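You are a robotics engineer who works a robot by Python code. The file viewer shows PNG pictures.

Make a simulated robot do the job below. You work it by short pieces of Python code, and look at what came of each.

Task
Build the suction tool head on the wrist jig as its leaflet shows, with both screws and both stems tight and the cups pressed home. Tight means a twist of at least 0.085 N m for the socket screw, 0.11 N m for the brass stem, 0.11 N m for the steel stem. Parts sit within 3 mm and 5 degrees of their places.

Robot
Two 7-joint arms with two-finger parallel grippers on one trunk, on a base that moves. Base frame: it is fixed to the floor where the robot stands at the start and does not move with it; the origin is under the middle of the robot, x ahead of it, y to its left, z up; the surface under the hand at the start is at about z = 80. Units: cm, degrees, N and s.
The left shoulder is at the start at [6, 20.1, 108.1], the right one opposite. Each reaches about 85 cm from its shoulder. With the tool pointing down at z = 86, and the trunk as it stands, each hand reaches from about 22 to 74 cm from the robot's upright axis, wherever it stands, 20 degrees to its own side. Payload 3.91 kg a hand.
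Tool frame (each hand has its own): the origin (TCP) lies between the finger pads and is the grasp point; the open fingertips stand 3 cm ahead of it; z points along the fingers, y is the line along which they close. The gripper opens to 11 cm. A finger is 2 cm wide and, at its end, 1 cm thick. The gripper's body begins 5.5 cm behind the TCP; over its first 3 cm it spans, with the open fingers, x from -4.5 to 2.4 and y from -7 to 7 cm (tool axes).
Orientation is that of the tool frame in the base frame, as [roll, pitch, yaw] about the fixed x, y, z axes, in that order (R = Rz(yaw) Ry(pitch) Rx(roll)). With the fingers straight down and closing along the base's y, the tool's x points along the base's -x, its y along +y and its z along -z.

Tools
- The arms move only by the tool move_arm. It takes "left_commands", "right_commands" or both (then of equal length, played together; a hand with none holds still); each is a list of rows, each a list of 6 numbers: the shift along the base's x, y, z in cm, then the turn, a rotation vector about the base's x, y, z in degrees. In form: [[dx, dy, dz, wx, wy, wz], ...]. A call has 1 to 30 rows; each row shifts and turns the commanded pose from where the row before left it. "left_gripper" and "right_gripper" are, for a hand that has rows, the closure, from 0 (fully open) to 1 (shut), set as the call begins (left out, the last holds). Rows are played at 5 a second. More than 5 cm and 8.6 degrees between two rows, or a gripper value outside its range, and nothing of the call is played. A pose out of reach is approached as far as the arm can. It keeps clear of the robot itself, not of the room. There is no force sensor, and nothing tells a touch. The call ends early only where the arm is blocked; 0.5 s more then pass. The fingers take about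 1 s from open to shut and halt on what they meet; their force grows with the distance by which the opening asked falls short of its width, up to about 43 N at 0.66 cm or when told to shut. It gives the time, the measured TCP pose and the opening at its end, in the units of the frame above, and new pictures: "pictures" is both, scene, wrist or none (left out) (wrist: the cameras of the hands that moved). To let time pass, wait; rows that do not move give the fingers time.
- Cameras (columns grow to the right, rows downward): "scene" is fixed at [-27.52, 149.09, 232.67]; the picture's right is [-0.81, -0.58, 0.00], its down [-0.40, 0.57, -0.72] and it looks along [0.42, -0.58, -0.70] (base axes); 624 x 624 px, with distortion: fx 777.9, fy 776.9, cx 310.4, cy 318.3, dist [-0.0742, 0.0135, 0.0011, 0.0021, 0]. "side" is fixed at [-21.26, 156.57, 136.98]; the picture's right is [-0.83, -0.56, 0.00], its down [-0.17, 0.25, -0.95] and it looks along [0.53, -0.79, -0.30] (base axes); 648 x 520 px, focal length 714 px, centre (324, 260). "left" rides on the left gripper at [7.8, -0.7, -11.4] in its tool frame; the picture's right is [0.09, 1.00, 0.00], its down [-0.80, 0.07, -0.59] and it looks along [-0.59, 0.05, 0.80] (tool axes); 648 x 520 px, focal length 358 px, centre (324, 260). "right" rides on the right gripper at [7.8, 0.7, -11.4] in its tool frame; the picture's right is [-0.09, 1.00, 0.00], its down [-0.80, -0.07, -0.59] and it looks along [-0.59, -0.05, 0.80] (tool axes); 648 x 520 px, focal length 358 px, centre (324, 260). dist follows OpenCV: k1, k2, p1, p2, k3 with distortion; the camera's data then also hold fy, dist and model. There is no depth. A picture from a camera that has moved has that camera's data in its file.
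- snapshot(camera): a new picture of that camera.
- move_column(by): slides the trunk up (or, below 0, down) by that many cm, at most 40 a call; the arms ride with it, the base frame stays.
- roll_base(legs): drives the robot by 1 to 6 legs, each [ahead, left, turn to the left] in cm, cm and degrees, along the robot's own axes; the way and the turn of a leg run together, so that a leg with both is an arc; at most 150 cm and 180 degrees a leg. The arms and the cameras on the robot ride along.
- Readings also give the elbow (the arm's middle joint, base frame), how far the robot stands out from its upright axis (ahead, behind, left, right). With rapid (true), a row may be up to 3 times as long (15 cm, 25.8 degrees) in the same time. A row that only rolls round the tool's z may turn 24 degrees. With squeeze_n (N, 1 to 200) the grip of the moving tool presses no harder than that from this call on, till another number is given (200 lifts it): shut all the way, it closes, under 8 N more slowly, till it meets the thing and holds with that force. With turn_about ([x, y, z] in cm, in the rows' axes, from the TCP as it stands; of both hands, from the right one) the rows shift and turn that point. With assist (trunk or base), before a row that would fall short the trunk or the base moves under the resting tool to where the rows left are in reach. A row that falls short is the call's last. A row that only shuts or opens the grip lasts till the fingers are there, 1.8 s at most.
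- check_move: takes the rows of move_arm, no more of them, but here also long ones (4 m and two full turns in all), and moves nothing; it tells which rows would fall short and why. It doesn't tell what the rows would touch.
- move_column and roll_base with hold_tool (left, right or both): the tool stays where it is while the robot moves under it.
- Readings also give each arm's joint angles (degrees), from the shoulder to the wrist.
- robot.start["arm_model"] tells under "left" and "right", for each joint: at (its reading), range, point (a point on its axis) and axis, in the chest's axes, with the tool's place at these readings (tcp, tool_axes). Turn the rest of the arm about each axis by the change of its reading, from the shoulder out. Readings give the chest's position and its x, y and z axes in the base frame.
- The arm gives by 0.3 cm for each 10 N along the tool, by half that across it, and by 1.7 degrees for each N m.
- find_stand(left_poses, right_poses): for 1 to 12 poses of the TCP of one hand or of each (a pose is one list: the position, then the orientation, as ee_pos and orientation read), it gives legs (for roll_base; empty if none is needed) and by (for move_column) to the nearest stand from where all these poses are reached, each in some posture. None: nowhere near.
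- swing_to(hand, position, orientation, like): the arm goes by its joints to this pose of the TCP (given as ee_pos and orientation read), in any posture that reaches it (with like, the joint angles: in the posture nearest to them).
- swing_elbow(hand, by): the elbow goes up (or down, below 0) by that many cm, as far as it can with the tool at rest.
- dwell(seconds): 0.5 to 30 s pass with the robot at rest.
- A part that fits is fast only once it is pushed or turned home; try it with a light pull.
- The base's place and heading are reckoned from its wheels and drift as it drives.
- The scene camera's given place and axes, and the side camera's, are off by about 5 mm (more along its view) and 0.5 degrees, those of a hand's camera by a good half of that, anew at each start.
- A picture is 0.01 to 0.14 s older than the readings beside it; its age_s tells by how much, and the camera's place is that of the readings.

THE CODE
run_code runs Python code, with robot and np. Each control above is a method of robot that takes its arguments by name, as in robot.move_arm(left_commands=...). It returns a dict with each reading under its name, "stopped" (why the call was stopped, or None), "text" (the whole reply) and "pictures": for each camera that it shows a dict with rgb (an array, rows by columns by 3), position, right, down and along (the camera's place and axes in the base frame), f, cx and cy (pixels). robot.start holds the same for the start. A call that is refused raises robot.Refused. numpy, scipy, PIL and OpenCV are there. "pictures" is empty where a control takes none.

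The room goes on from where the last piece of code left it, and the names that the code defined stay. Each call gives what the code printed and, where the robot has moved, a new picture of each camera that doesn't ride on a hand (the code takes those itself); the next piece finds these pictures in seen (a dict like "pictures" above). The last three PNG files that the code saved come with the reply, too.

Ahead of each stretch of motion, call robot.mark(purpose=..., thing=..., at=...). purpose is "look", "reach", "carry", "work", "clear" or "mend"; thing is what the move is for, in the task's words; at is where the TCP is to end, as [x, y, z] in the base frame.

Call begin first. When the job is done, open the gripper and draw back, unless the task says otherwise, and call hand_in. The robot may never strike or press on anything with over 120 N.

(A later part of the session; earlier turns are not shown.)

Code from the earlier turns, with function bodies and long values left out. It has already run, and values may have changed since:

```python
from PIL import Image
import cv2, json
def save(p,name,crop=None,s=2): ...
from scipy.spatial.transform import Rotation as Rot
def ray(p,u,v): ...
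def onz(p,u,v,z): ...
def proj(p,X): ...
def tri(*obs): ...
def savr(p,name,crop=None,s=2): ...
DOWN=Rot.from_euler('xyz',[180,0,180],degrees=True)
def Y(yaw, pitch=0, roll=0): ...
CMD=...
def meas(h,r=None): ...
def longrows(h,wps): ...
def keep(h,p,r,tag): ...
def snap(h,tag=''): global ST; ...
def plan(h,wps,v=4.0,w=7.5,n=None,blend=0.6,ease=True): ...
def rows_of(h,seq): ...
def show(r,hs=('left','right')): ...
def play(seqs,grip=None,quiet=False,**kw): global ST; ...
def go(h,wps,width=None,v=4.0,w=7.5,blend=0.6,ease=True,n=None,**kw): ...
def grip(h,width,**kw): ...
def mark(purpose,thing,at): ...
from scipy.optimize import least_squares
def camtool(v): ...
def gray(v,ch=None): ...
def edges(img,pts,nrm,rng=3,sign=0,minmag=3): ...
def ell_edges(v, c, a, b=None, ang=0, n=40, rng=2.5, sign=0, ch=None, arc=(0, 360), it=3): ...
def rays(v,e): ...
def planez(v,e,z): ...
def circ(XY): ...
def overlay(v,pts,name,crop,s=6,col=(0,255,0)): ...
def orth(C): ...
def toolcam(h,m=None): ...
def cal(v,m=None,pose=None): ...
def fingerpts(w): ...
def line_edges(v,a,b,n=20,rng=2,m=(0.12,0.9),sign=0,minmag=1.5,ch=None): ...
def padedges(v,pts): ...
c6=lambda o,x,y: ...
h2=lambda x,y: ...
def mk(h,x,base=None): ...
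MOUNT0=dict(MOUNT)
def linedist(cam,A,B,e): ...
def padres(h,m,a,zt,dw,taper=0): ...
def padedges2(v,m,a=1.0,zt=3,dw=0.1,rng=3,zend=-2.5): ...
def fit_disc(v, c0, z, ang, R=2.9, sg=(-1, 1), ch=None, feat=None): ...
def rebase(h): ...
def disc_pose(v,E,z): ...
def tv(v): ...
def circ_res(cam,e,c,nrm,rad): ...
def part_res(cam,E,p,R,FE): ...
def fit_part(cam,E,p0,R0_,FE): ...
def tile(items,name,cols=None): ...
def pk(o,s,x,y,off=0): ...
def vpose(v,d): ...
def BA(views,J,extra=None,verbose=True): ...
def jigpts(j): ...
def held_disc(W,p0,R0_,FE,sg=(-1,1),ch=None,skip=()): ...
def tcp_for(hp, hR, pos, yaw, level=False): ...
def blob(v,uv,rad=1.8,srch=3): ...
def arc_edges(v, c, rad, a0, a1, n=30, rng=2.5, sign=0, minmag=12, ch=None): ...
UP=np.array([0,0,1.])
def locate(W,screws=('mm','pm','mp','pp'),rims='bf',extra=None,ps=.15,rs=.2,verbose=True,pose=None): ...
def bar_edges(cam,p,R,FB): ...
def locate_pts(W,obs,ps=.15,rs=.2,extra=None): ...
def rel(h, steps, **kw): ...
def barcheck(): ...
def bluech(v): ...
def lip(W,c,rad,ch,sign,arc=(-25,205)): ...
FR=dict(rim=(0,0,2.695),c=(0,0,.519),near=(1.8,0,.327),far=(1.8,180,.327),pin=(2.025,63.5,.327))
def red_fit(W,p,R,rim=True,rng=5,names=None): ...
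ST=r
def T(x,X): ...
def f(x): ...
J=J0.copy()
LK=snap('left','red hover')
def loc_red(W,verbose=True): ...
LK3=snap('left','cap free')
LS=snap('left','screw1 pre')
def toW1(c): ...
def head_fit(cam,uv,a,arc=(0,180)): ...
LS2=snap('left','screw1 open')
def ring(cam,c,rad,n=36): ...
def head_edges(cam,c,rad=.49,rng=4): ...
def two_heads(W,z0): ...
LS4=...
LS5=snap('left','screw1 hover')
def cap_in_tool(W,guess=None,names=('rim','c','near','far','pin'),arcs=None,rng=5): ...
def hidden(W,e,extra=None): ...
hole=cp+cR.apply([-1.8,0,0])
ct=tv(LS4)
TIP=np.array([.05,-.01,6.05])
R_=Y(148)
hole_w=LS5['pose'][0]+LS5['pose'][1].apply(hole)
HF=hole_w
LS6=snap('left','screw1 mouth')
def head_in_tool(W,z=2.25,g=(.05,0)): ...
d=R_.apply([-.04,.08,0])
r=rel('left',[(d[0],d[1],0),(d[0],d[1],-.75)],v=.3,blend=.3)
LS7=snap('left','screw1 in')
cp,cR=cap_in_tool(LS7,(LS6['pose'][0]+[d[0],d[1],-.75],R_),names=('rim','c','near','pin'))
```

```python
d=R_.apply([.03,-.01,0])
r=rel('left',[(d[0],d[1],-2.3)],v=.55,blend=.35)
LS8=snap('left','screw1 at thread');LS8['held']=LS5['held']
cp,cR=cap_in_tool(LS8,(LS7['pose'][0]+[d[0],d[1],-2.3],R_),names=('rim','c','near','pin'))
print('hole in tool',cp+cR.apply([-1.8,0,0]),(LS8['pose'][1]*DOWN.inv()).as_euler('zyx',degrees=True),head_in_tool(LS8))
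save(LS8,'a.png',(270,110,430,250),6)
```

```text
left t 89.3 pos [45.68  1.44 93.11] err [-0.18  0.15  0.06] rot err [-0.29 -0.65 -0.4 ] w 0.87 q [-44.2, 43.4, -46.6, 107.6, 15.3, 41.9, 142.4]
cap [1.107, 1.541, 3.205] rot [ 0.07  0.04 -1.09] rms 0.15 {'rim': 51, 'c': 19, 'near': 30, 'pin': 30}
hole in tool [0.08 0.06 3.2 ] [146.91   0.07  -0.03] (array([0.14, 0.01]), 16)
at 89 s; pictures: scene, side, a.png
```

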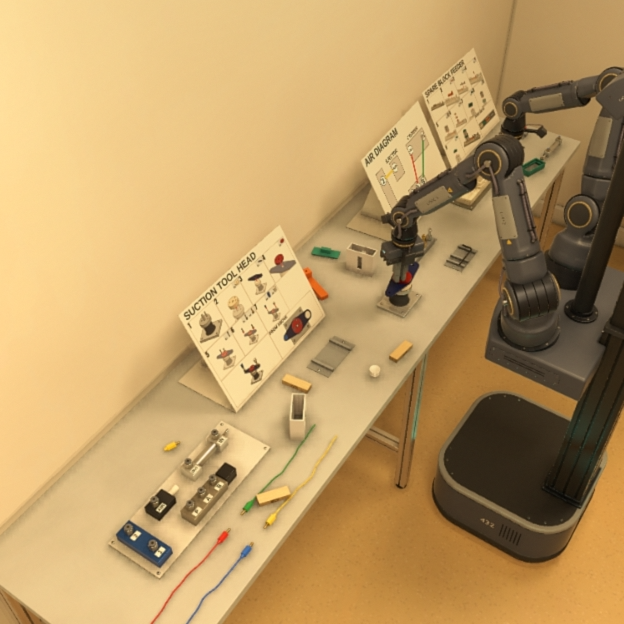

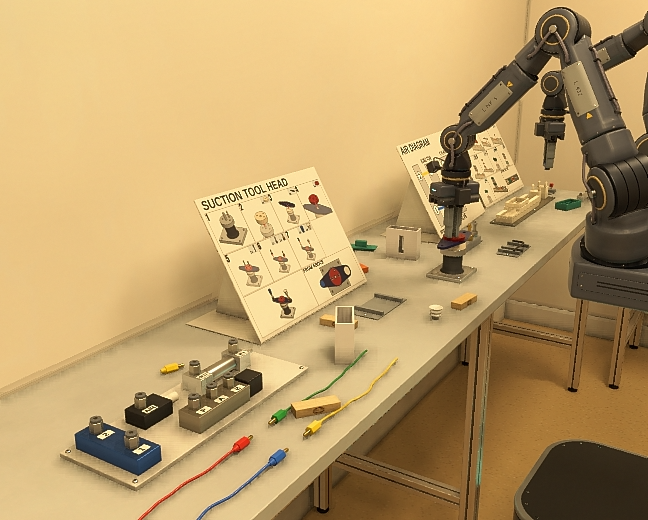

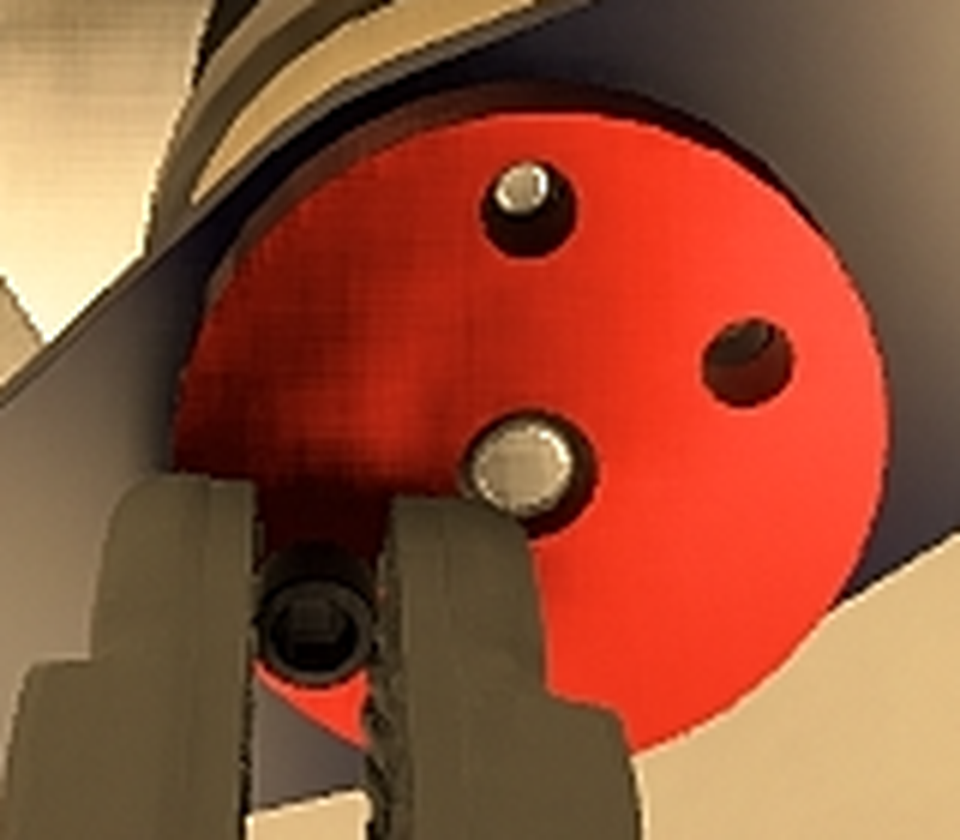

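```python
AM=robot.start['arm_model']
def fk(h,r):
    m=AM[h];q=np.array(r[h+'_joint angles']);R=Rot.identity();t=np.zeros(3)
    for a,p,d in zip(m['axis'],m['point'],q-np.array(m['at'])):
        a=np.array(a)/np.linalg.norm(a);Rj=Rot.from_rotvec(a*d,degrees=True);tj=np.array(p)-Rj.apply(p)
        t=t+R.apply(tj);R=R*Rj
    C=Rot.from_matrix(orth(np.array(r['chest axes']).T))
    return np.array(r['chest position'])+C.apply(R.apply(m['tcp'])+t),C*R*Rot.from_matrix(orth(np.array(m['tool_axes']).T))
def tilt(R): return R.apply([0,0,1])[:2]*57.3
def camR(v): return Rot.from_matrix(orth(np.stack([v['right'],v['down'],v['along']],1))@MOUNT0[v['hand']][1].T)
print('reading',tilt(LS8['R']),'cam',tilt(camR(LS8)),'fk',tilt(fk('left',ST)[1]),'cap',tilt(LS8['pose'][1]))
for W in(LK,LK3,LS,LS2,LS5,LS6,LS7): print(W['tag'],'reading',tilt(W['R']),'cam',tilt(camR(W)),'vis',tilt(W['pose'][1]) if 'pose' in W else '')
save(LS8,'a.png',(60,0,600,310),2.3)
```

```text
reading [ 0.64 -0.29] cam [ 0.64 -0.18] fk [ 0.79 -0.2 ] cap [-0.07 -0.03]
red hover reading [ 0.22 -0.  ] cam [ 0.16 -0.08] vis [0.27 0.12]
cap free reading [ 0.22 -0.01] cam [0.24 0.1 ] vis 
screw1 pre reading [-0.4  -0.11] cam [-0.39 -0.13] vis 
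screw1 open reading [ 0.1 -0.1] cam [ 0.14 -0.24] vis 
screw1 hover reading [-0.06  0.28] cam [-0.1  0.3] vis [-0.57  0.26]
screw1 mouth reading [ 0.7  -0.21] cam [ 0.76 -0.18] vis [-0.07  0.1 ]
screw1 in reading [ 0.7  -0.21] cam [ 0.72 -0.21] vis [-0.09  0.05]
at 89 s; pictures: a.png
```

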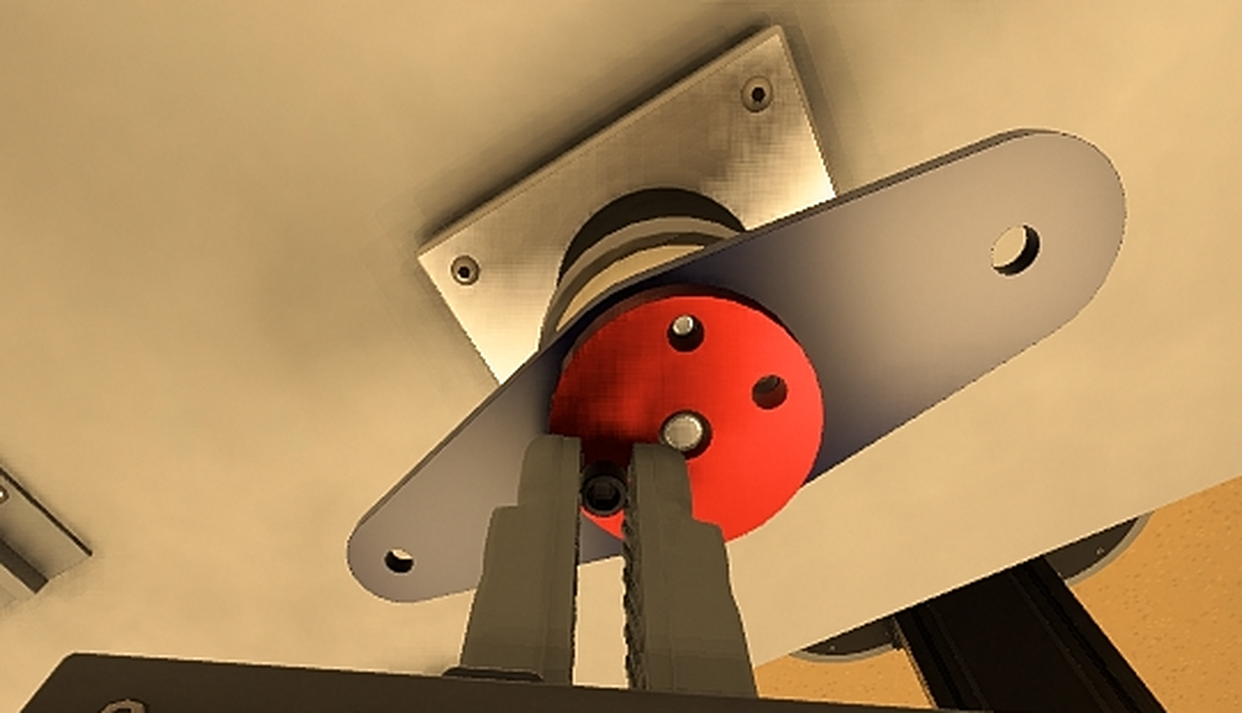

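```python
o=(270,110);jp=jigpts(J)
ob=[(jp['boss'],pk(o,6,522,465),.3),(jp['pin'],pk(o,6,521,187),.4)]
p,R=locate(LS8,('pp','pm'),rims='b',extra=lambda c:np.concatenate([(proj(c,X)-uv)/s for X,uv,s in ob]),ps=.3,rs=1,pose=LS8['pose'])
print(p,tilt(R),'axis of far hole in tool at head height',R.inv().apply(np.r_[jp['far'][:2],90.75]-p),'cap level',R.inv().apply(np.r_[jp['far'][:2],89.85]-p))
c=cal(LS8,None,(p,R));print([ (proj(c,X)-uv).round(2) for X,uv,s in ob])
print('wide',planez(c,[pk((60,0),2.3,1015,250)],89.15),'narrow',planez(c,[pk((60,0),2.3,399,560)],89.15))
```

```text
locate d [0.115, -0.033, -0.055, 0.224, -0.01, 0.022] screw res [ 0.   0.1 -0.1  0.6] n 30 0 rms 0.66
[45.79  1.41 93.06] [ 0.65 -0.07] axis of far hole in tool at head height [ 0.15 -0.01  2.31] cap level [ 0.14 -0.    3.21]
[array([-0.02,  0.54]), array([ 0.04, -1.17])]
wide [[46.21 -7.19 89.15]] narrow [[45.81  6.68 89.15]]
at 89 s; pictures: none, as the robot has not moved
```

```python
CMD['left']=(p,R);YAW0=(R*DOWN.inv()).as_euler('zyx',degrees=True)[0];print(YAW0)
AX=jp['far'][:2].copy()
mark('work','first socket screw',(AX[0],AX[1],93))
r=grip('left',1.7,quiet=True)
r=go('left',[((AX[0],AX[1],93.06),Y(YAW0))],ease=False,n=1)
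W=snap('left','s1 centred');print('head',head_in_tool(W,2.3,(0,0)))
tile([(LS8,(295,180,355,240),8),(W,(295,180,355,240),8)],'a.png')
```

```text
147.6211193417655
left t 90.8 pos [45.85  1.47 93.14] err [-0.1   0.14  0.08] rot err [ 0.28 -0.3  -0.12] w 1.69 q [-44.4, 44.0, -46.8, 106.9, 15.1, 42.6, 142.9]
head (array([-0.02,  0.19]), 16)
at 91 s; pictures: scene, side, a.png
```

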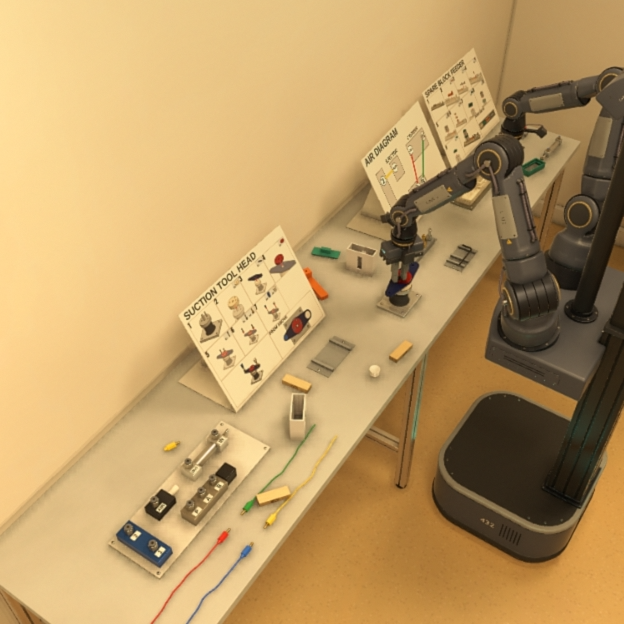

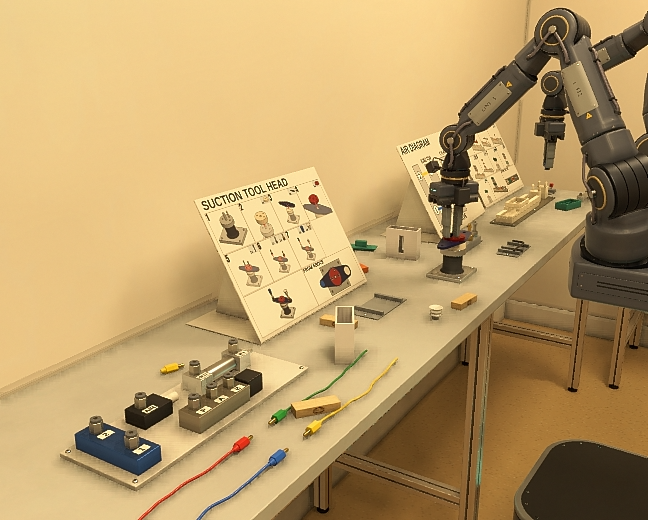

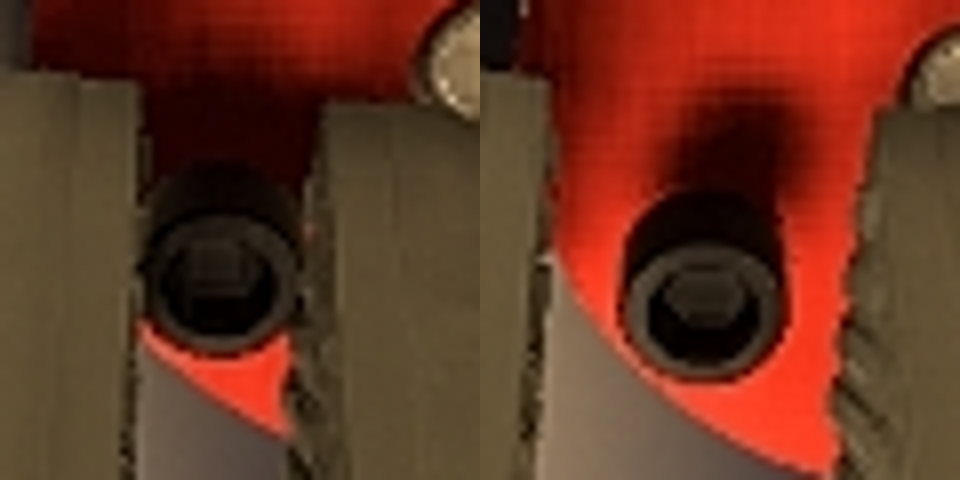

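```python
def head_in_tool(W,z=2.3,g=(0,0),a=(85,275),rad=.48):
    cam=tv(W);c=np.array(g,float)
    for it in range(3):
        e=arc_edges(cam,np.array([c[0],c[1],z]),rad,*a,n=30,rng=4 if it==0 else 1.5,sign=1,minmag=8,ch=(1,0,0))
        s=least_squares(lambda x:circ_res(cam,e,np.array([x[0],x[1],z]),UP,x[2]),[c[0],c[1],rad],loss='soft_l1',f_scale=.2);c=s.x[:2]
    return s.x.round(3),len(e),np.std(s.fun).round(2)
print(head_in_tool(W))
def jig_loc(W,guess,screws,verbose=True,rims='b',ps=.2,rs=.25):
    jp=jigpts(J);c=cal(W,None,guess);pose=locate(W,screws,rims=rims,ps=ps,rs=rs,pose=guess,verbose=False);c=cal(W,None,pose)
    # boss top as a bright disc
    e=arc_edges(c,jp['boss'],.40,0,350,n=36,rng=2.5,sign=-1,minmag=10,ch=(0,1,0));e=e[~hidden(W,e)] if len(e) else e
    if len(e)>10:
        s=least_squares(lambda x:circ_res(c,e,np.array([x[0],x[1],jp['boss'][2]]),UP,x[2]),[*jp['boss'][:2],.4],loss='soft_l1',f_scale=.2)
        uv=proj(c,np.r_[s.x[:2],jp['boss'][2]]);pose=locate(W,screws,rims=rims,ps=ps,rs=rs,pose=pose,extra=lambda c:(proj(c,jp['boss'])-uv)/.25,verbose=verbose)
    else: print('no boss')
    if verbose: print('pose',pose[0].round(3).tolist(),'tilt',tilt(pose[1]),'yaw',(pose[1]*DOWN.inv()).as_euler('zyx',degrees=True)[0].round(2))
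    return pose
p,R=jig_loc(W,CMD['left'],('pp','pm'));print(R.inv().apply(np.r_[AX,90.75]-p))
```

```text
(array([-0.04,  0.05,  0.49]), 30, np.float64(0.16))
locate d [0.137, -0.144, -0.091, 0.085, 0.005, 0.208] screw res [-0.1 -0.2 -0.2 -0.4] n 30 0 rms 0.43
pose [45.987, 1.326, 93.049] tilt [0.29 0.37] yaw 147.71
[-0.03  0.04  2.3 ]
at 91 s; pictures: none, as the robot has not moved
```

```python
def raw(h,rows,width=None,quiet=False,**kw):
    global ST
    a={h+'_commands':[[float(x) for x in r] for r in rows]}
    if width is not None:a[h+'_gripper']=float(np.clip(1-width/11,0,1))
    r=robot.move_arm(**a,**kw);ST=r;p,R=CMD[h]
    for x in rows:p=p+np.array(x[:3],float);R=Rot.from_rotvec(x[3:],degrees=True)*R
    CMD[h]=(p,R)
    if not quiet or r['stopped']:show(r,[h])
    return r
def rollrows(ang,step=23.8):
    n=int(np.ceil(abs(ang)/step+.5));w=np.ones(n)
    if n>3:w[0]=w[-1]=.75
    w*=ang/w.sum()
    return [[0,0,0,0,0,x] for x in w]
CMD['left']=(p,R);d=np.r_[AX-p[:2],0]
r=raw('left',[[d[0],d[1],0,-.3,.25,0]],width=0)
r=raw('left',[[0,0,-.08,0,0,0]]+rollrows(-305))
W1=snap('left','s1 stroke1')
r=grip('left',1.7)
W2=snap('left','s1 stroke1 open');print(head_in_tool(W2))
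tile([(W1,(295,180,355,240),8),(W2,(295,180,355,240),8)],'a.png');save(W2,'b.png',(60,0,600,310),2)
```

```text
left t 91.5 pos [45.84  1.46 93.02] err [-0.11  0.13 -0.03] rot err [-0.45 -0.19 -0.11] w 0.89 q [-43.7, 43.7, -46.3, 106.9, 15.5, 42.7, 142.3]
left t 95.0 pos [45.82  1.44 93.01] err [-0.13  0.11  0.04] rot err [-0.17 -0.07 -0.21] w 0.9 q [9.6, 36.9, 25.6, 107.0, -45.2, 53.1, -113.0]
left t 95.8 pos [45.67  1.44 93.01] err [-0.28  0.11  0.04] rot err [-0.18 -0.29 -0.01] w 1.68 q [9.6, 36.9, 25.6, 107.0, -45.1, 53.2, -112.8]
(array([0.06, 0.04, 0.49]), 30, np.float64(0.12))
at 96 s; pictures: scene, side, a.png, b.png
```

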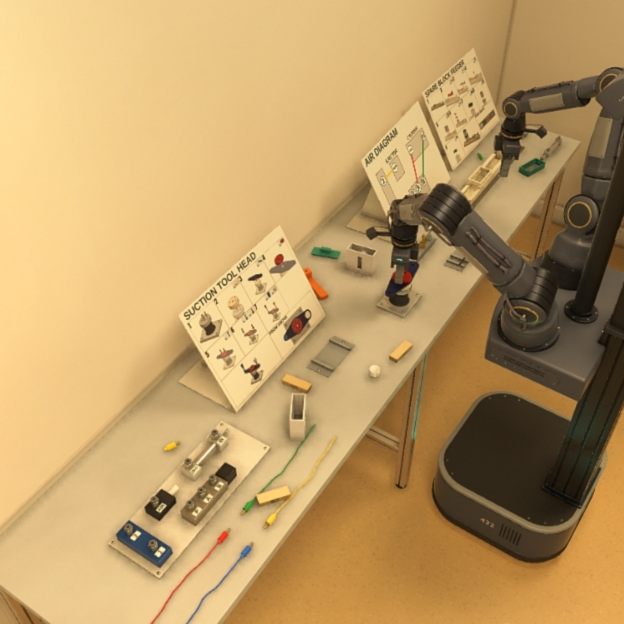

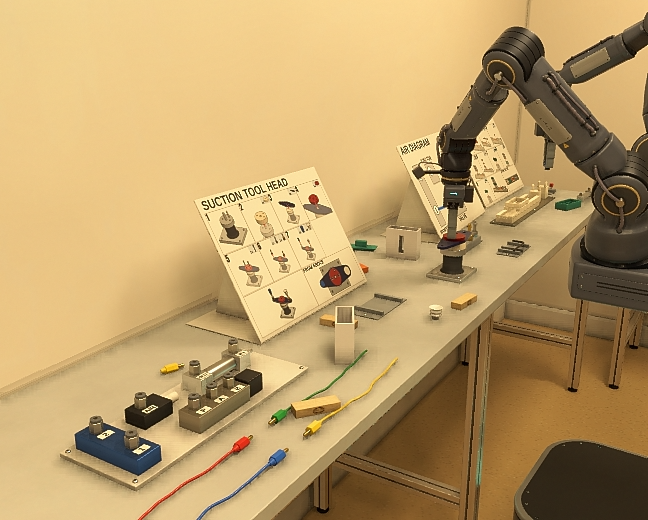

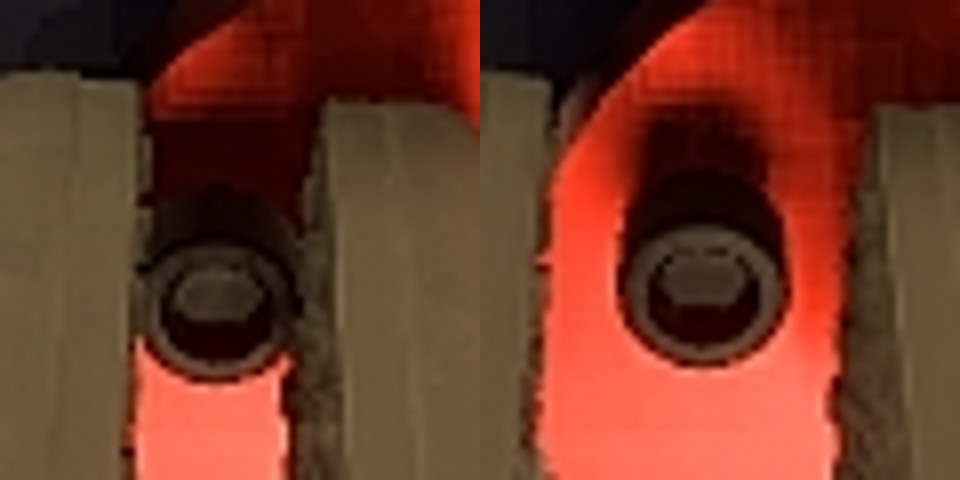

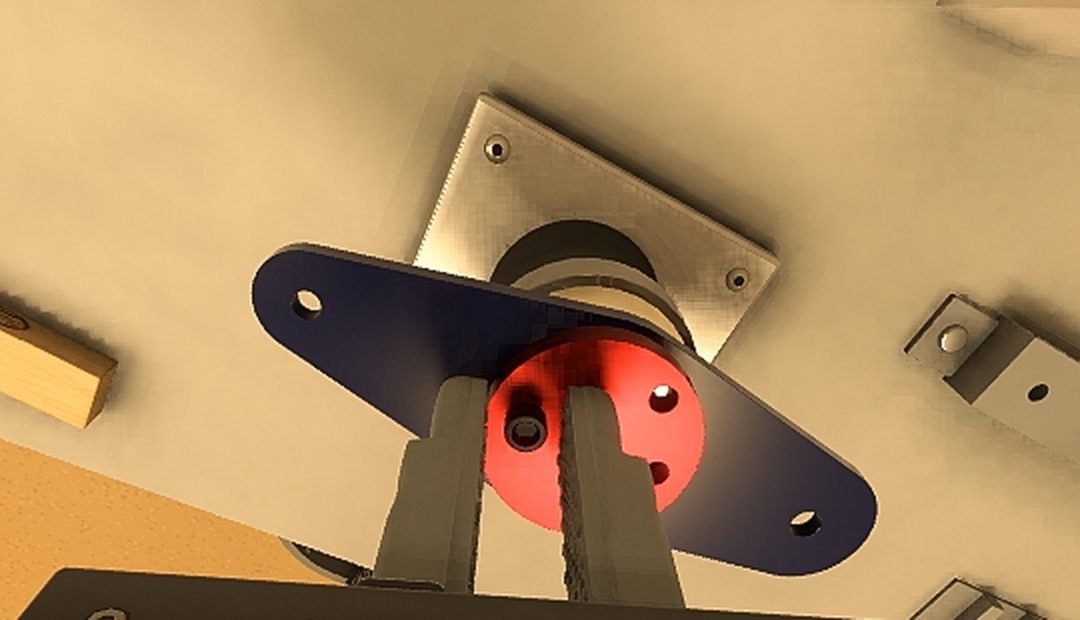

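```python
def zoom(items,name,s=16,half=16,gain=2.6):
    ims=[]
    for W,uv in items:
        M=np.float32([[1/s,0,uv[0]-half],[0,1/s,uv[1]-half]])
        a=cv2.warpAffine(W['rgb'],M,(2*half*s,2*half*s),flags=cv2.INTER_CUBIC|cv2.WARP_INVERSE_MAP)
        ims.append(np.clip(a.astype(float)*gain,0,255).astype(np.uint8))
    Image.fromarray(np.concatenate(ims,1)).save(name)
def screw_state(W,guess,screws,AX,z0=2.3,verbose=False):
    p,R=jig_loc(W,guess,screws,verbose=verbose);h,n,sd=head_in_tool(W,z0)
    c=cal(W,None,(p,R));X=p+R.apply([h[0],h[1],z0]);d=X-c['position']
    t=((AX-c['position'][:2])@d[:2])/(d[:2]@d[:2]);Xa=c['position']+t*d
    print(W['tag'],'tcp',p.round(2),'tilt',tilt(R),'head top z',Xa[2].round(3),'side miss',np.linalg.norm(Xa[:2]-AX).round(3),'head in tool',R.inv().apply(Xa-p).round(2))
    return p,R,Xa
screw_state(W,W['pose'],('pp','pm'),AX);screw_state(W1,CMD['left'],('pp','pm'),AX);p,R,Xa=screw_state(W2,CMD['left'],('pp','pm'),AX)
hc=proj(tv(W),[0,0,2.3]);zoom([(W,hc),(W1,hc),(W2,hc)],'a.png',14)
```

```text
s1 centred tcp [45.99  1.33 93.05] tilt [0.29 0.37] head top z 90.773 side miss 0.01 head in tool [-0.03  0.05  2.28]
no boss
s1 stroke1 tcp [45.96  1.31 92.97] tilt [ 0.04 -0.08] head top z 90.763 side miss 0.019 head in tool [ 0.   -0.    2.21]
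no boss
s1 stroke1 open tcp [45.81  1.3  92.97] tilt [ 0.27 -0.1 ] head top z 90.797 side miss 0.008 head in tool [0.14 0.03 2.17]
at 96 s; pictures: a.png
```

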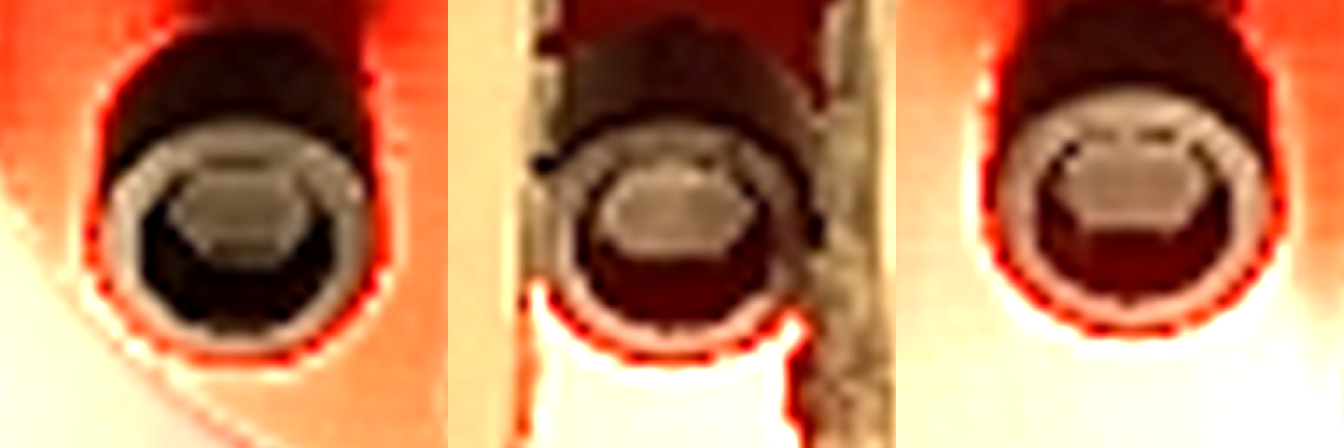

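```python
r=raw('left',rollrows(305))
W3=snap('left','s1 back1');p,R,Xa=screw_state(W3,CMD['left'],('pp','pm'),AX)
def head_vs_cap(W,guess,names=('rim','c','near','pin'),hole='far',z0=2.3):
    W['held']=[(0,0,z0-.05,z0+.9,.6)];p,R=guess
    cam=cal(W,None,guess);E={}
    cp=np.array([J[0],J[1],89.85]);yaw=270+J[2]
    for it in range(3):
        cR=Rot.from_euler('z',yaw,degrees=True)
        for n in names:
            rr,a,rad=FR[n];cc=cp+cR.apply([rr*np.cos(np.radians(a)),rr*np.sin(np.radians(a)),0])
            e=arc_edges(cam,cc,rad,0,355,n=72 if n=='rim' else 30,rng=3 if it==0 else 1.2,sign=-1 if n=='rim' else 1,minmag=6,ch=(1,-1,0));E[n]=e[~hidden(W,e)] if len(e) else e
        s=least_squares(lambda x:part_res(cam,E,np.r_[x[:2],89.85],Rot.from_euler('z',x[2],degrees=True),FR),[cp[0],cp[1],yaw],loss='soft_l1',f_scale=.3);cp=np.r_[s.x[:2],89.85];yaw=s.x[2]
    ax=(cp+Rot.from_euler('z',yaw,degrees=True).apply([-1.8 if hole=='far' else 1.8,0,0]))[:2]
    h,n,sd=head_in_tool(W,z0);X=p+R.apply([h[0],h[1],z0]);d=X-cam['position'];t=((ax-cam['position'][:2])@d[:2])/(d[:2]@d[:2]);Xa=cam['position']+t*d
    print(W['tag'],'cap',cp[:2].round(3),round(yaw,2),'head above cap',(Xa[2]-89.85).round(3),'miss',np.linalg.norm(Xa[:2]-ax).round(3))
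for w in(W,W2,W3):head_vs_cap(w,w['pose'])
zoom([(W,hc),(W3,hc)],'a.png',12,24,2)
```

```text
left t 99.1 pos [45.9   1.44 92.99] err [-0.05  0.11  0.02] rot err [-0.63  0.28  0.29] w 1.68 q [-43.1, 43.7, -45.8, 106.7, 15.2, 43.0, 142.7]
s1 back1 tcp [45.91  1.37 92.87] tilt [-0.13 -0.6 ] head top z 90.742 side miss 0.006 head in tool [ 0.05 -0.02  2.12]
s1 centred cap [45.95 -0.49] 272.35 head above cap 0.821 miss 0.047
s1 stroke1 open cap [45.92 -0.5 ] 272.3 head above cap 0.754 miss 0.036
s1 back1 cap [45.97 -0.47] 273.73 head above cap 0.735 miss 0.047
at 99 s; pictures: scene, side, a.png
```

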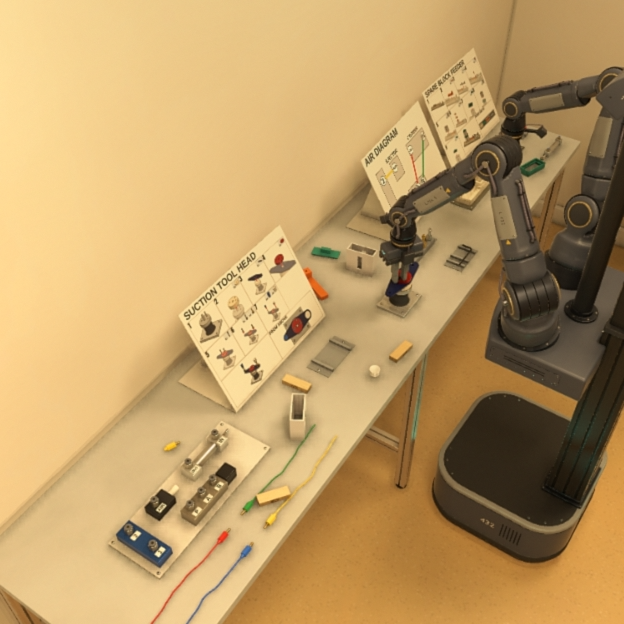

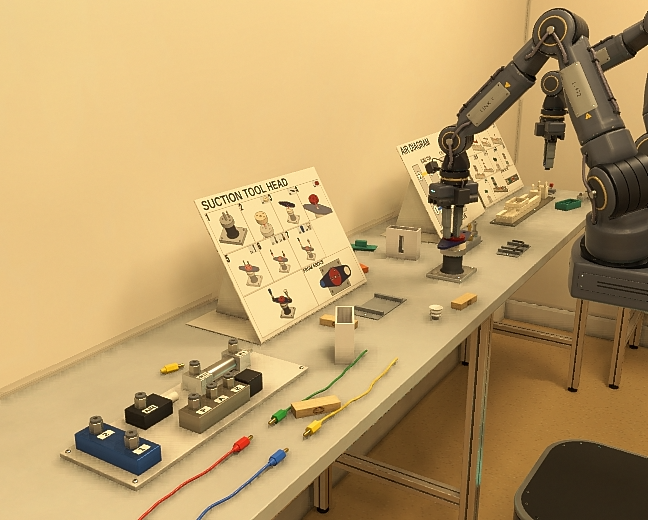

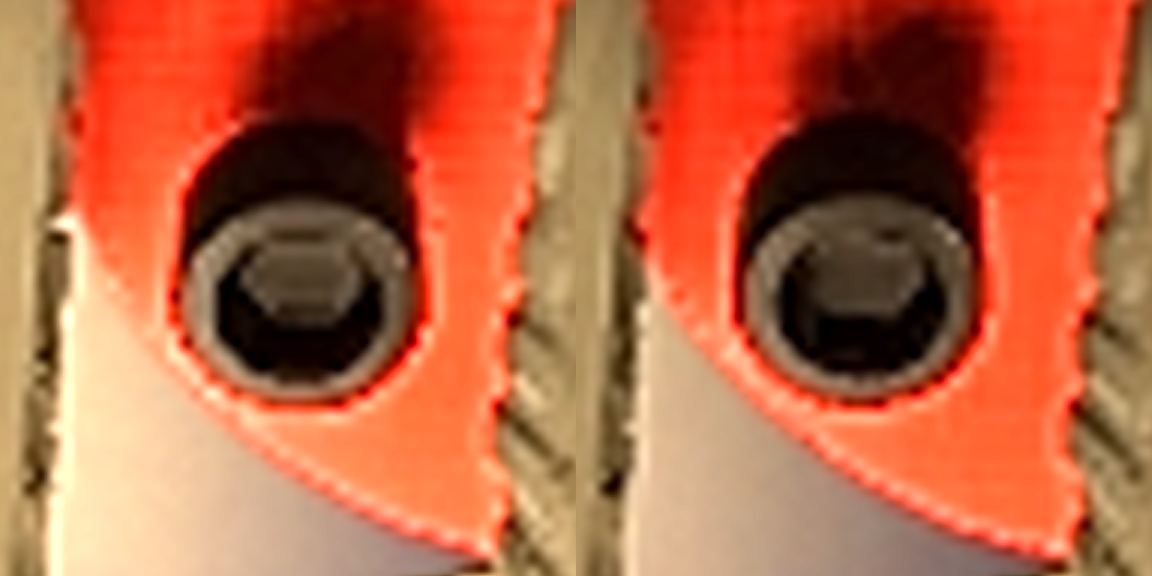

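```python
def recentre(W,pose,AX,z,width=0,gain=1):
    p,R=pose;t=tilt(R);d=np.r_[AX-p[:2],z-p[2]]
    CMD['left']=(p,R)
    return raw('left',[[*d,-t[1]*.5,t[0]*.5,0]],width=width,quiet=True)
def cycle(tag,pose,AX,z,scr,scr_end,ang=330,back=True):
    recentre(None,pose,AX,z)
    A=snap('left',tag+' grip')
    r=raw('left',rollrows(-ang));B=snap('left',tag+' end')
    r=grip('left',1.8,quiet=True);C=snap('left',tag+' end open')
    out=[A,B,C]
    if back:
        r=raw('left',rollrows(ang));Dd=snap('left',tag+' back');out.append(Dd)
    return out
A,B,C,W4=cycle('s1 stroke2',W3['pose'],AX,93.1,('pp','pm'),('pp','pm'))
p,R,Xa=screw_state(W4,CMD['left'],('pp','pm'),AX);head_vs_cap(W4,W4['pose'])
zoom([(A,hc),(B,hc),(C,hc),(W4,hc)],'a.png',11)
```

```text
left t 103.3 pos [45.89  1.38 93.04] err [-0.06  0.05 -0.06] rot err [ 0.4   0.09 -0.78] w 0.85 q [13.1, 38.2, 30.4, 106.8, -48.3, 55.3, -135.9]
left t 107.4 pos [45.9   1.36 93.39] err [-0.05  0.03  0.29] rot err [ 0.16 -0.1  -0.18] w 1.77 q [-43.4, 43.3, -45.6, 106.6, 14.0, 43.1, 143.8]
s1 stroke2 back tcp [46.09  1.23 93.34] tilt [-0.29 -0.08] head top z 90.611 side miss 0.01 head in tool [-0.15 -0.01  2.73]
s1 stroke2 back cap [45.99 -0.52] 273.67 head above cap 0.692 miss 0.074
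at 107 s; pictures: scene, side, a.png
```

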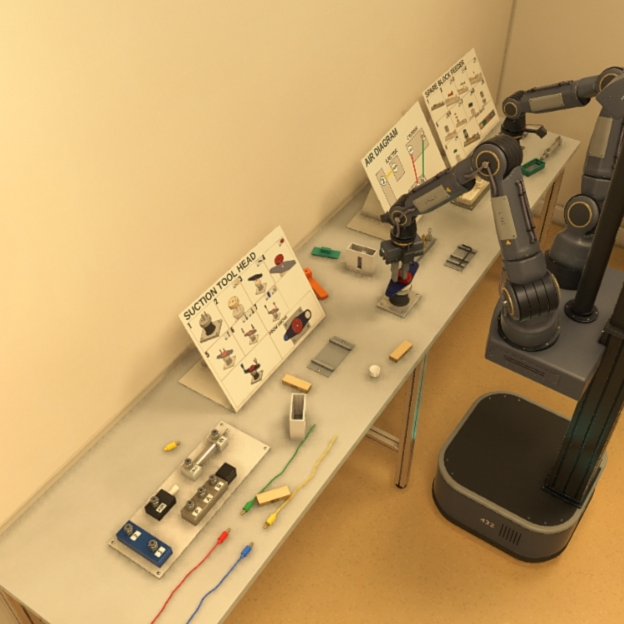

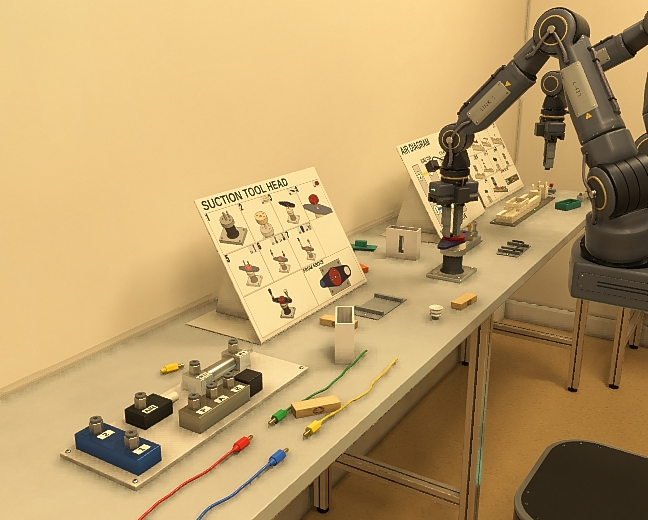

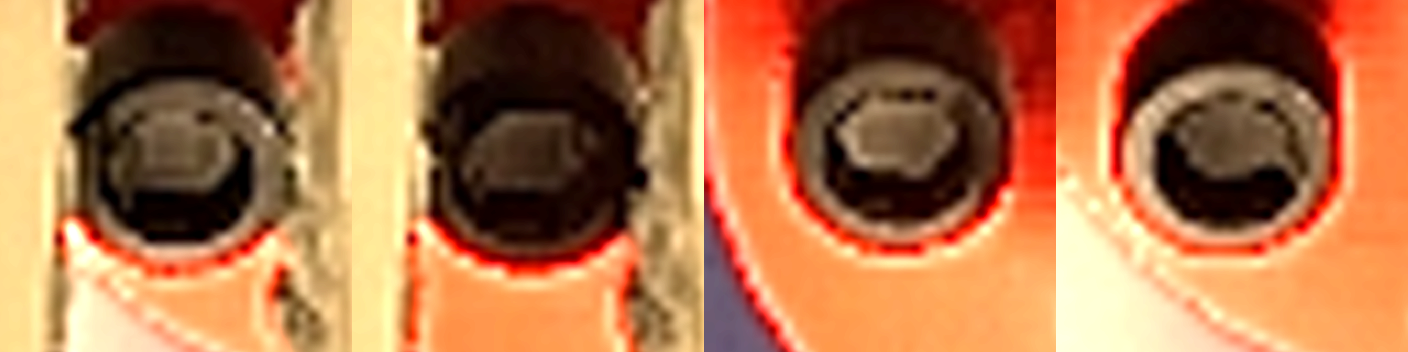

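```python
A,B,C=cycle('s1 stroke3',W4['pose'],AX,93.08,('pp','pm'),('pp','pm'),back=False)
for w,g in((A,(CMD['left'][0],Y(147.7))),(B,CMD['left']),(C,CMD['left'])):
    p,R,Xa=screw_state(w,g,('pp','pm'),AX);print((R*DOWN.inv()).as_euler('zyx',degrees=True)[0])
zoom([(A,hc),(B,hc),(C,hc)],'a.png',13)
```

```text
left t 111.5 pos [45.68  1.37 93.07] err [-0.27  0.04 -0.01] rot err [ 0.01 -0.1  -0.04] w 0.84 q [14.3, 38.5, 31.8, 107.1, -49.1, 55.5, -135.1]
s1 stroke3 grip tcp [45.94  1.4  93.1 ] tilt [-0.33 -0.31] head top z 90.73 side miss 0.035 head in tool [0.05 0.   2.37]
147.8827919279892
no boss
s1 stroke3 end tcp [45.89  1.3  92.97] tilt [-0.   -0.03] head top z 90.604 side miss 0.028 head in tool [ 0.06 -0.    2.37]
178.1949662989434
no boss
s1 stroke3 end open tcp [45.89  1.47 93.  ] tilt [-0.03 -0.19] head top z 90.589 side miss 0.007 head in tool [0.07 0.14 2.42]
177.81469664034583
at 112 s; pictures: scene, side, a.png
```

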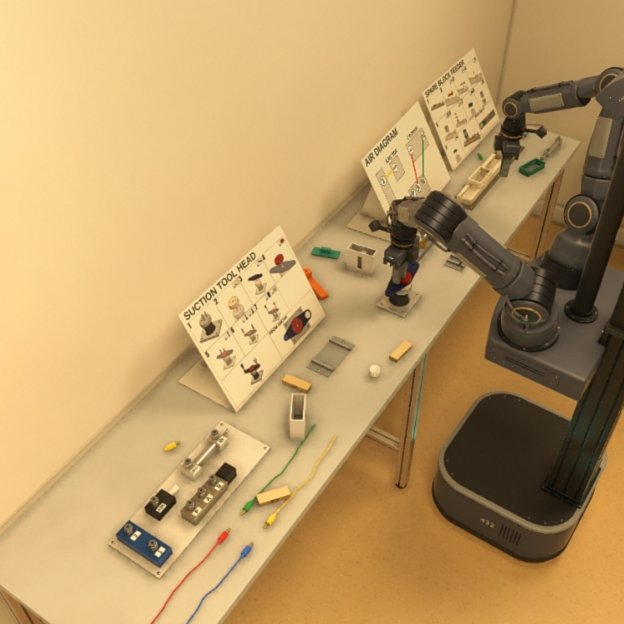

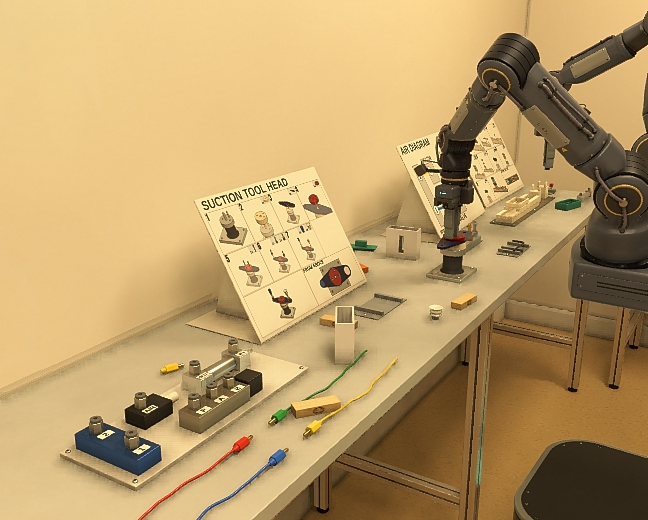

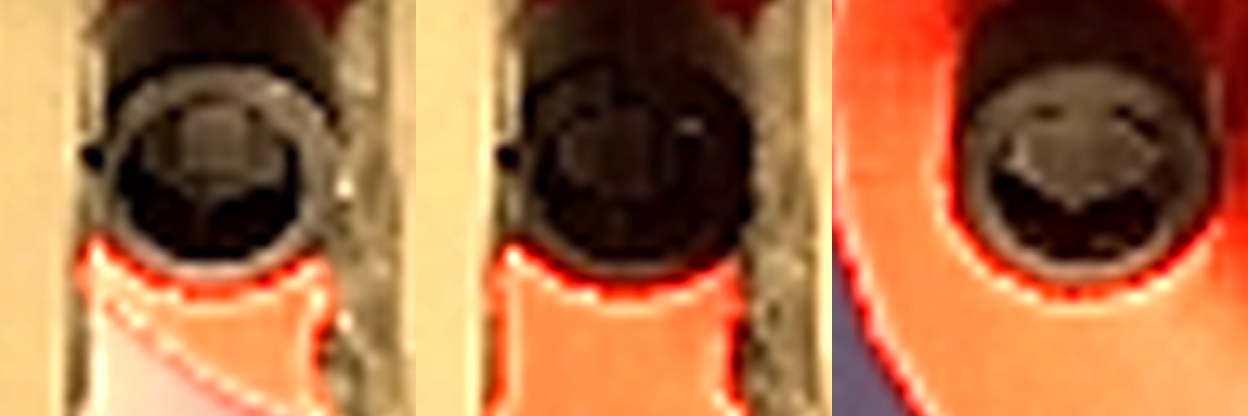

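```python
def more(tag,AX,z,scr,ang=330,back=330,z0=2.45):
    r=raw('left',rollrows(back),quiet=True);W=snap('left',tag+' back')
    screw_state(W,CMD['left'],scr,AX,z0)
    A,B,C=cycle(tag,W['pose'],AX,z,scr,scr,ang=ang,back=False)
    for w in(B,C):
        p,R,Xa=screw_state(w,CMD['left'],scr,AX,z0);print('  yaw',(R*DOWN.inv()).as_euler('zyx',degrees=True)[0].round(2),'cmd',(CMD['left'][1]*DOWN.inv()).as_euler('zyx',degrees=True)[0].round(2))
    hc=proj(tv(W),[0,0,z0]);zoom([(W,hc),(A,hc),(B,hc),(C,hc)],'a.png',11)
    return W,A,B,C
W,A,B,C=more('s1 stroke4',AX,93.05,('pp','pm'))
```

```text
s1 stroke4 back tcp [45.8   1.34 92.86] tilt [0.05 0.1 ] head top z 90.541 side miss 0.025 head in tool [ 0.14 -0.04  2.32]
left t 120.1 pos [45.97  1.4  93.09] err [0.02 0.07 0.04] rot err [-0.07 -0.2  -0.63] w 0.84 q [14.0, 38.5, 31.7, 106.8, -49.2, 55.8, -135.1]
no boss
s1 stroke4 end tcp [45.99  1.33 93.04] tilt [0.16 0.07] head top z 90.559 side miss 0.014 head in tool [-0.04  0.02  2.48]
  yaw 177.79 cmd 177.93
no boss
s1 stroke4 end open tcp [45.94  1.44 93.05] tilt [0.09 0.19] head top z 90.407 side miss 0.03 head in tool [0.02 0.15 2.64]
  yaw 177.78 cmd 177.93
at 121 s; pictures: scene, side, a.png
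```

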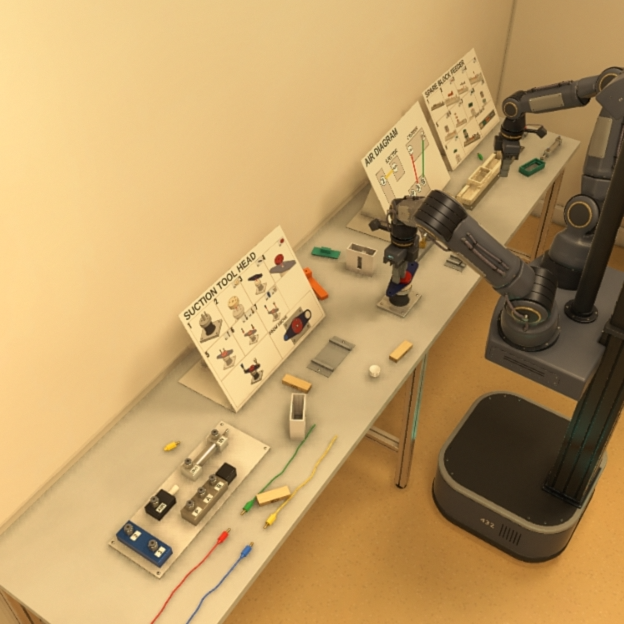

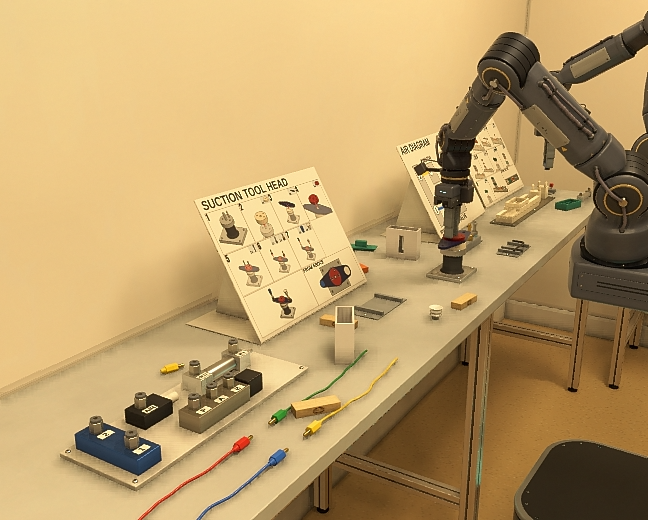

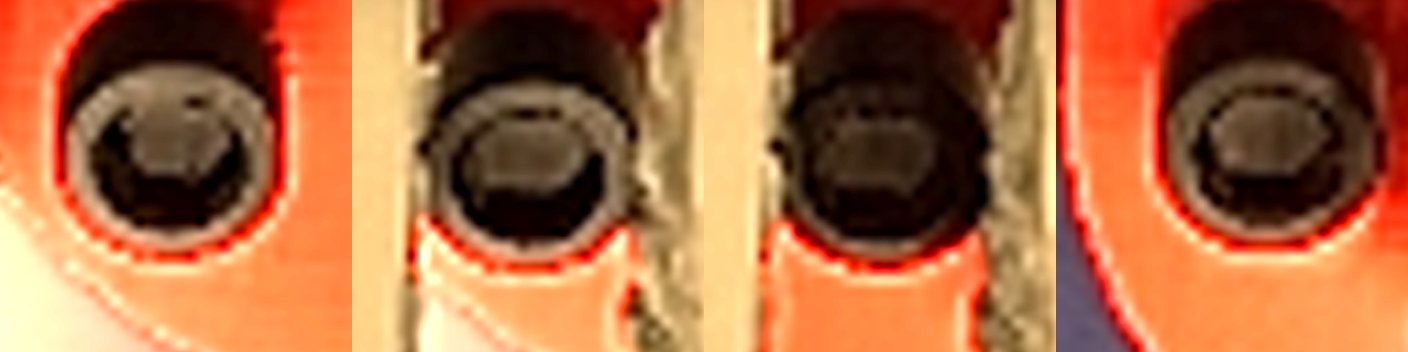

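```python
def more(tag,AX,z,scr,ang=330,back=330,z0=2.55,lift=.12):
    r=raw('left',[[0,0,lift,0,0,8]]+rollrows(back-8),quiet=True);W=snap('left',tag+' back')
    screw_state(W,CMD['left'],scr,AX,z0)
    A,B,C=cycle(tag,W['pose'],AX,z,scr,scr,ang=ang,back=False)
    for w in(B,C):
        p,R,Xa=screw_state(w,CMD['left'],scr,AX,z0);print('  yaw',(R*DOWN.inv()).as_euler('zyx',degrees=True)[0].round(2),'cmd',(CMD['left'][1]*DOWN.inv()).as_euler('zyx',degrees=True)[0].round(2))
    hc=proj(tv(W),[0,0,z0]);zoom([(W,hc),(A,hc),(B,hc),(C,hc)],'a.png',11)
    return W,A,B,C
W,A,B,C=more('s1 stroke5',AX,93.0,('pp','pm'))
```

```text
s1 stroke5 back tcp [45.97  1.39 93.24] tilt [0.13 0.04] head top z 90.444 side miss 0.005 head in tool [0.01 0.07 2.8 ]
left t 129.0 pos [45.94  1.39 93.13] err [-0.01  0.06  0.13] rot err [-0.15 -0.05 -0.05] w 0.86 q [14.9, 38.8, 32.8, 106.7, -49.7, 56.3, -134.4]
no boss
s1 stroke5 end tcp [45.99  1.32 92.97] tilt [ 0.07 -0.06] head top z 90.482 side miss 0.019 head in tool [-0.04  0.01  2.49]
  yaw 178.02 cmd 177.95
no boss
s1 stroke5 end open tcp [45.94  1.4  92.96] tilt [ 0.04 -0.18] head top z 90.424 side miss 0.0 head in tool [0.02 0.06 2.53]
  yaw 177.88 cmd 177.95
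at 130 s; pictures: scene, side, a.png
```

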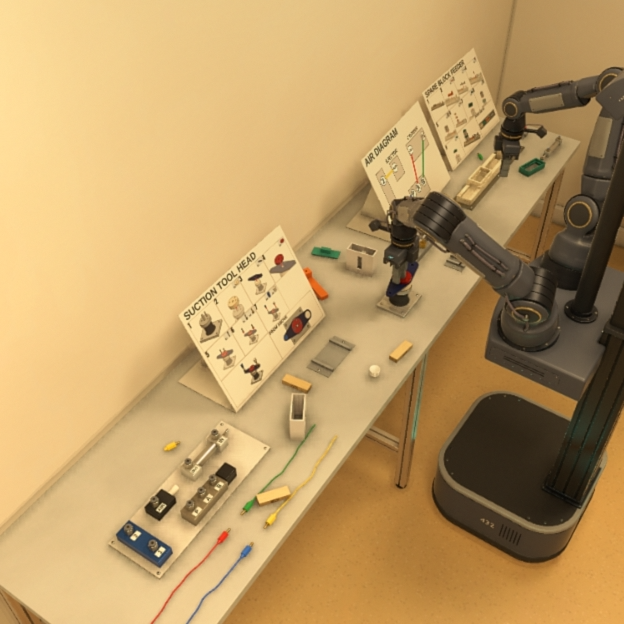

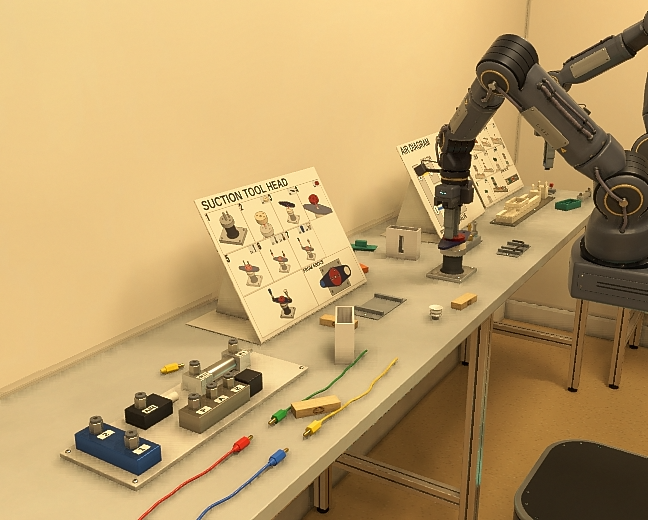

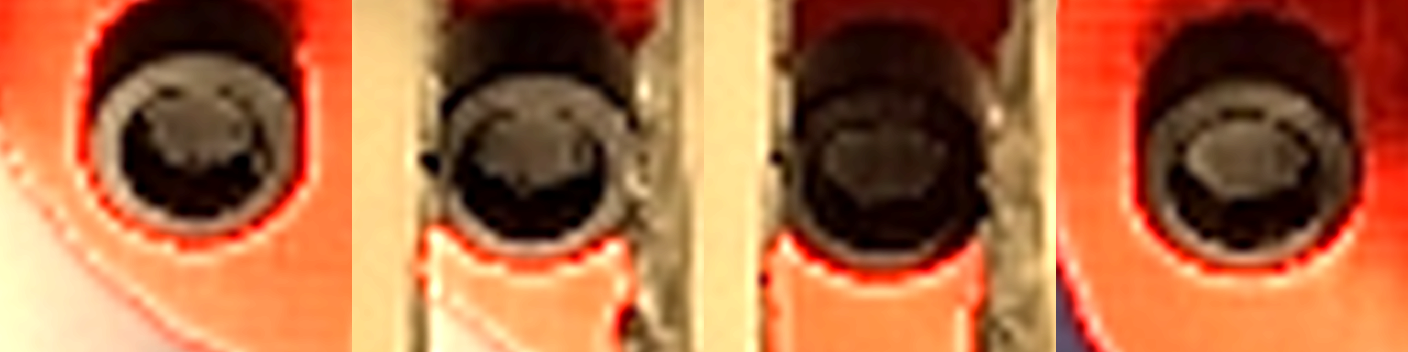

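```python
mark('work','first socket screw',(AX[0],AX[1],93.1))
recentre(None,C['pose'],AX,92.98)
A=snap('left','pull0');pa,Ra,Xa=screw_state(A,CMD['left'],('pp','pm'),AX,2.5);print(head_in_tool(A,2.5,a=(125,235)))
r=raw('left',[[0,0,.4,0,0,0],[0,0,.4,0,0,0]])
B=snap('left','pull1');pb,Rb,Xb=screw_state(B,(pa,Ra),('pp','pm'),AX,2.5);print(head_in_tool(B,2.5,a=(125,235)))
hc=proj(tv(A),[0,0,2.5]);zoom([(A,hc),(B,hc)],'a.png',12,24,2)
```

```text
no boss
pull0 tcp [45.97  1.32 93.09] tilt [ 0.01 -0.09] head top z 90.526 side miss 0.009 head in tool [-0.02  0.    2.56]
(array([0.01, 0.  , 0.45]), 30, np.float64(0.1))
left t 131.3 pos [45.81  1.36 93.05] err [-0.14  0.03 -0.73] rot err [0.09 0.12 0.02] w 0.85 q [14.7, 38.7, 32.8, 106.8, -49.4, 56.5, -134.6]
no boss
pull1 tcp [45.96  1.31 93.04] tilt [-0.08  0.  ] head top z 90.512 side miss 0.018 head in tool [-0.    0.    2.53]
(array([-0.  , -0.  ,  0.44]), 30, np.float64(0.08))
at 131 s; pictures: scene, side, a.png
```

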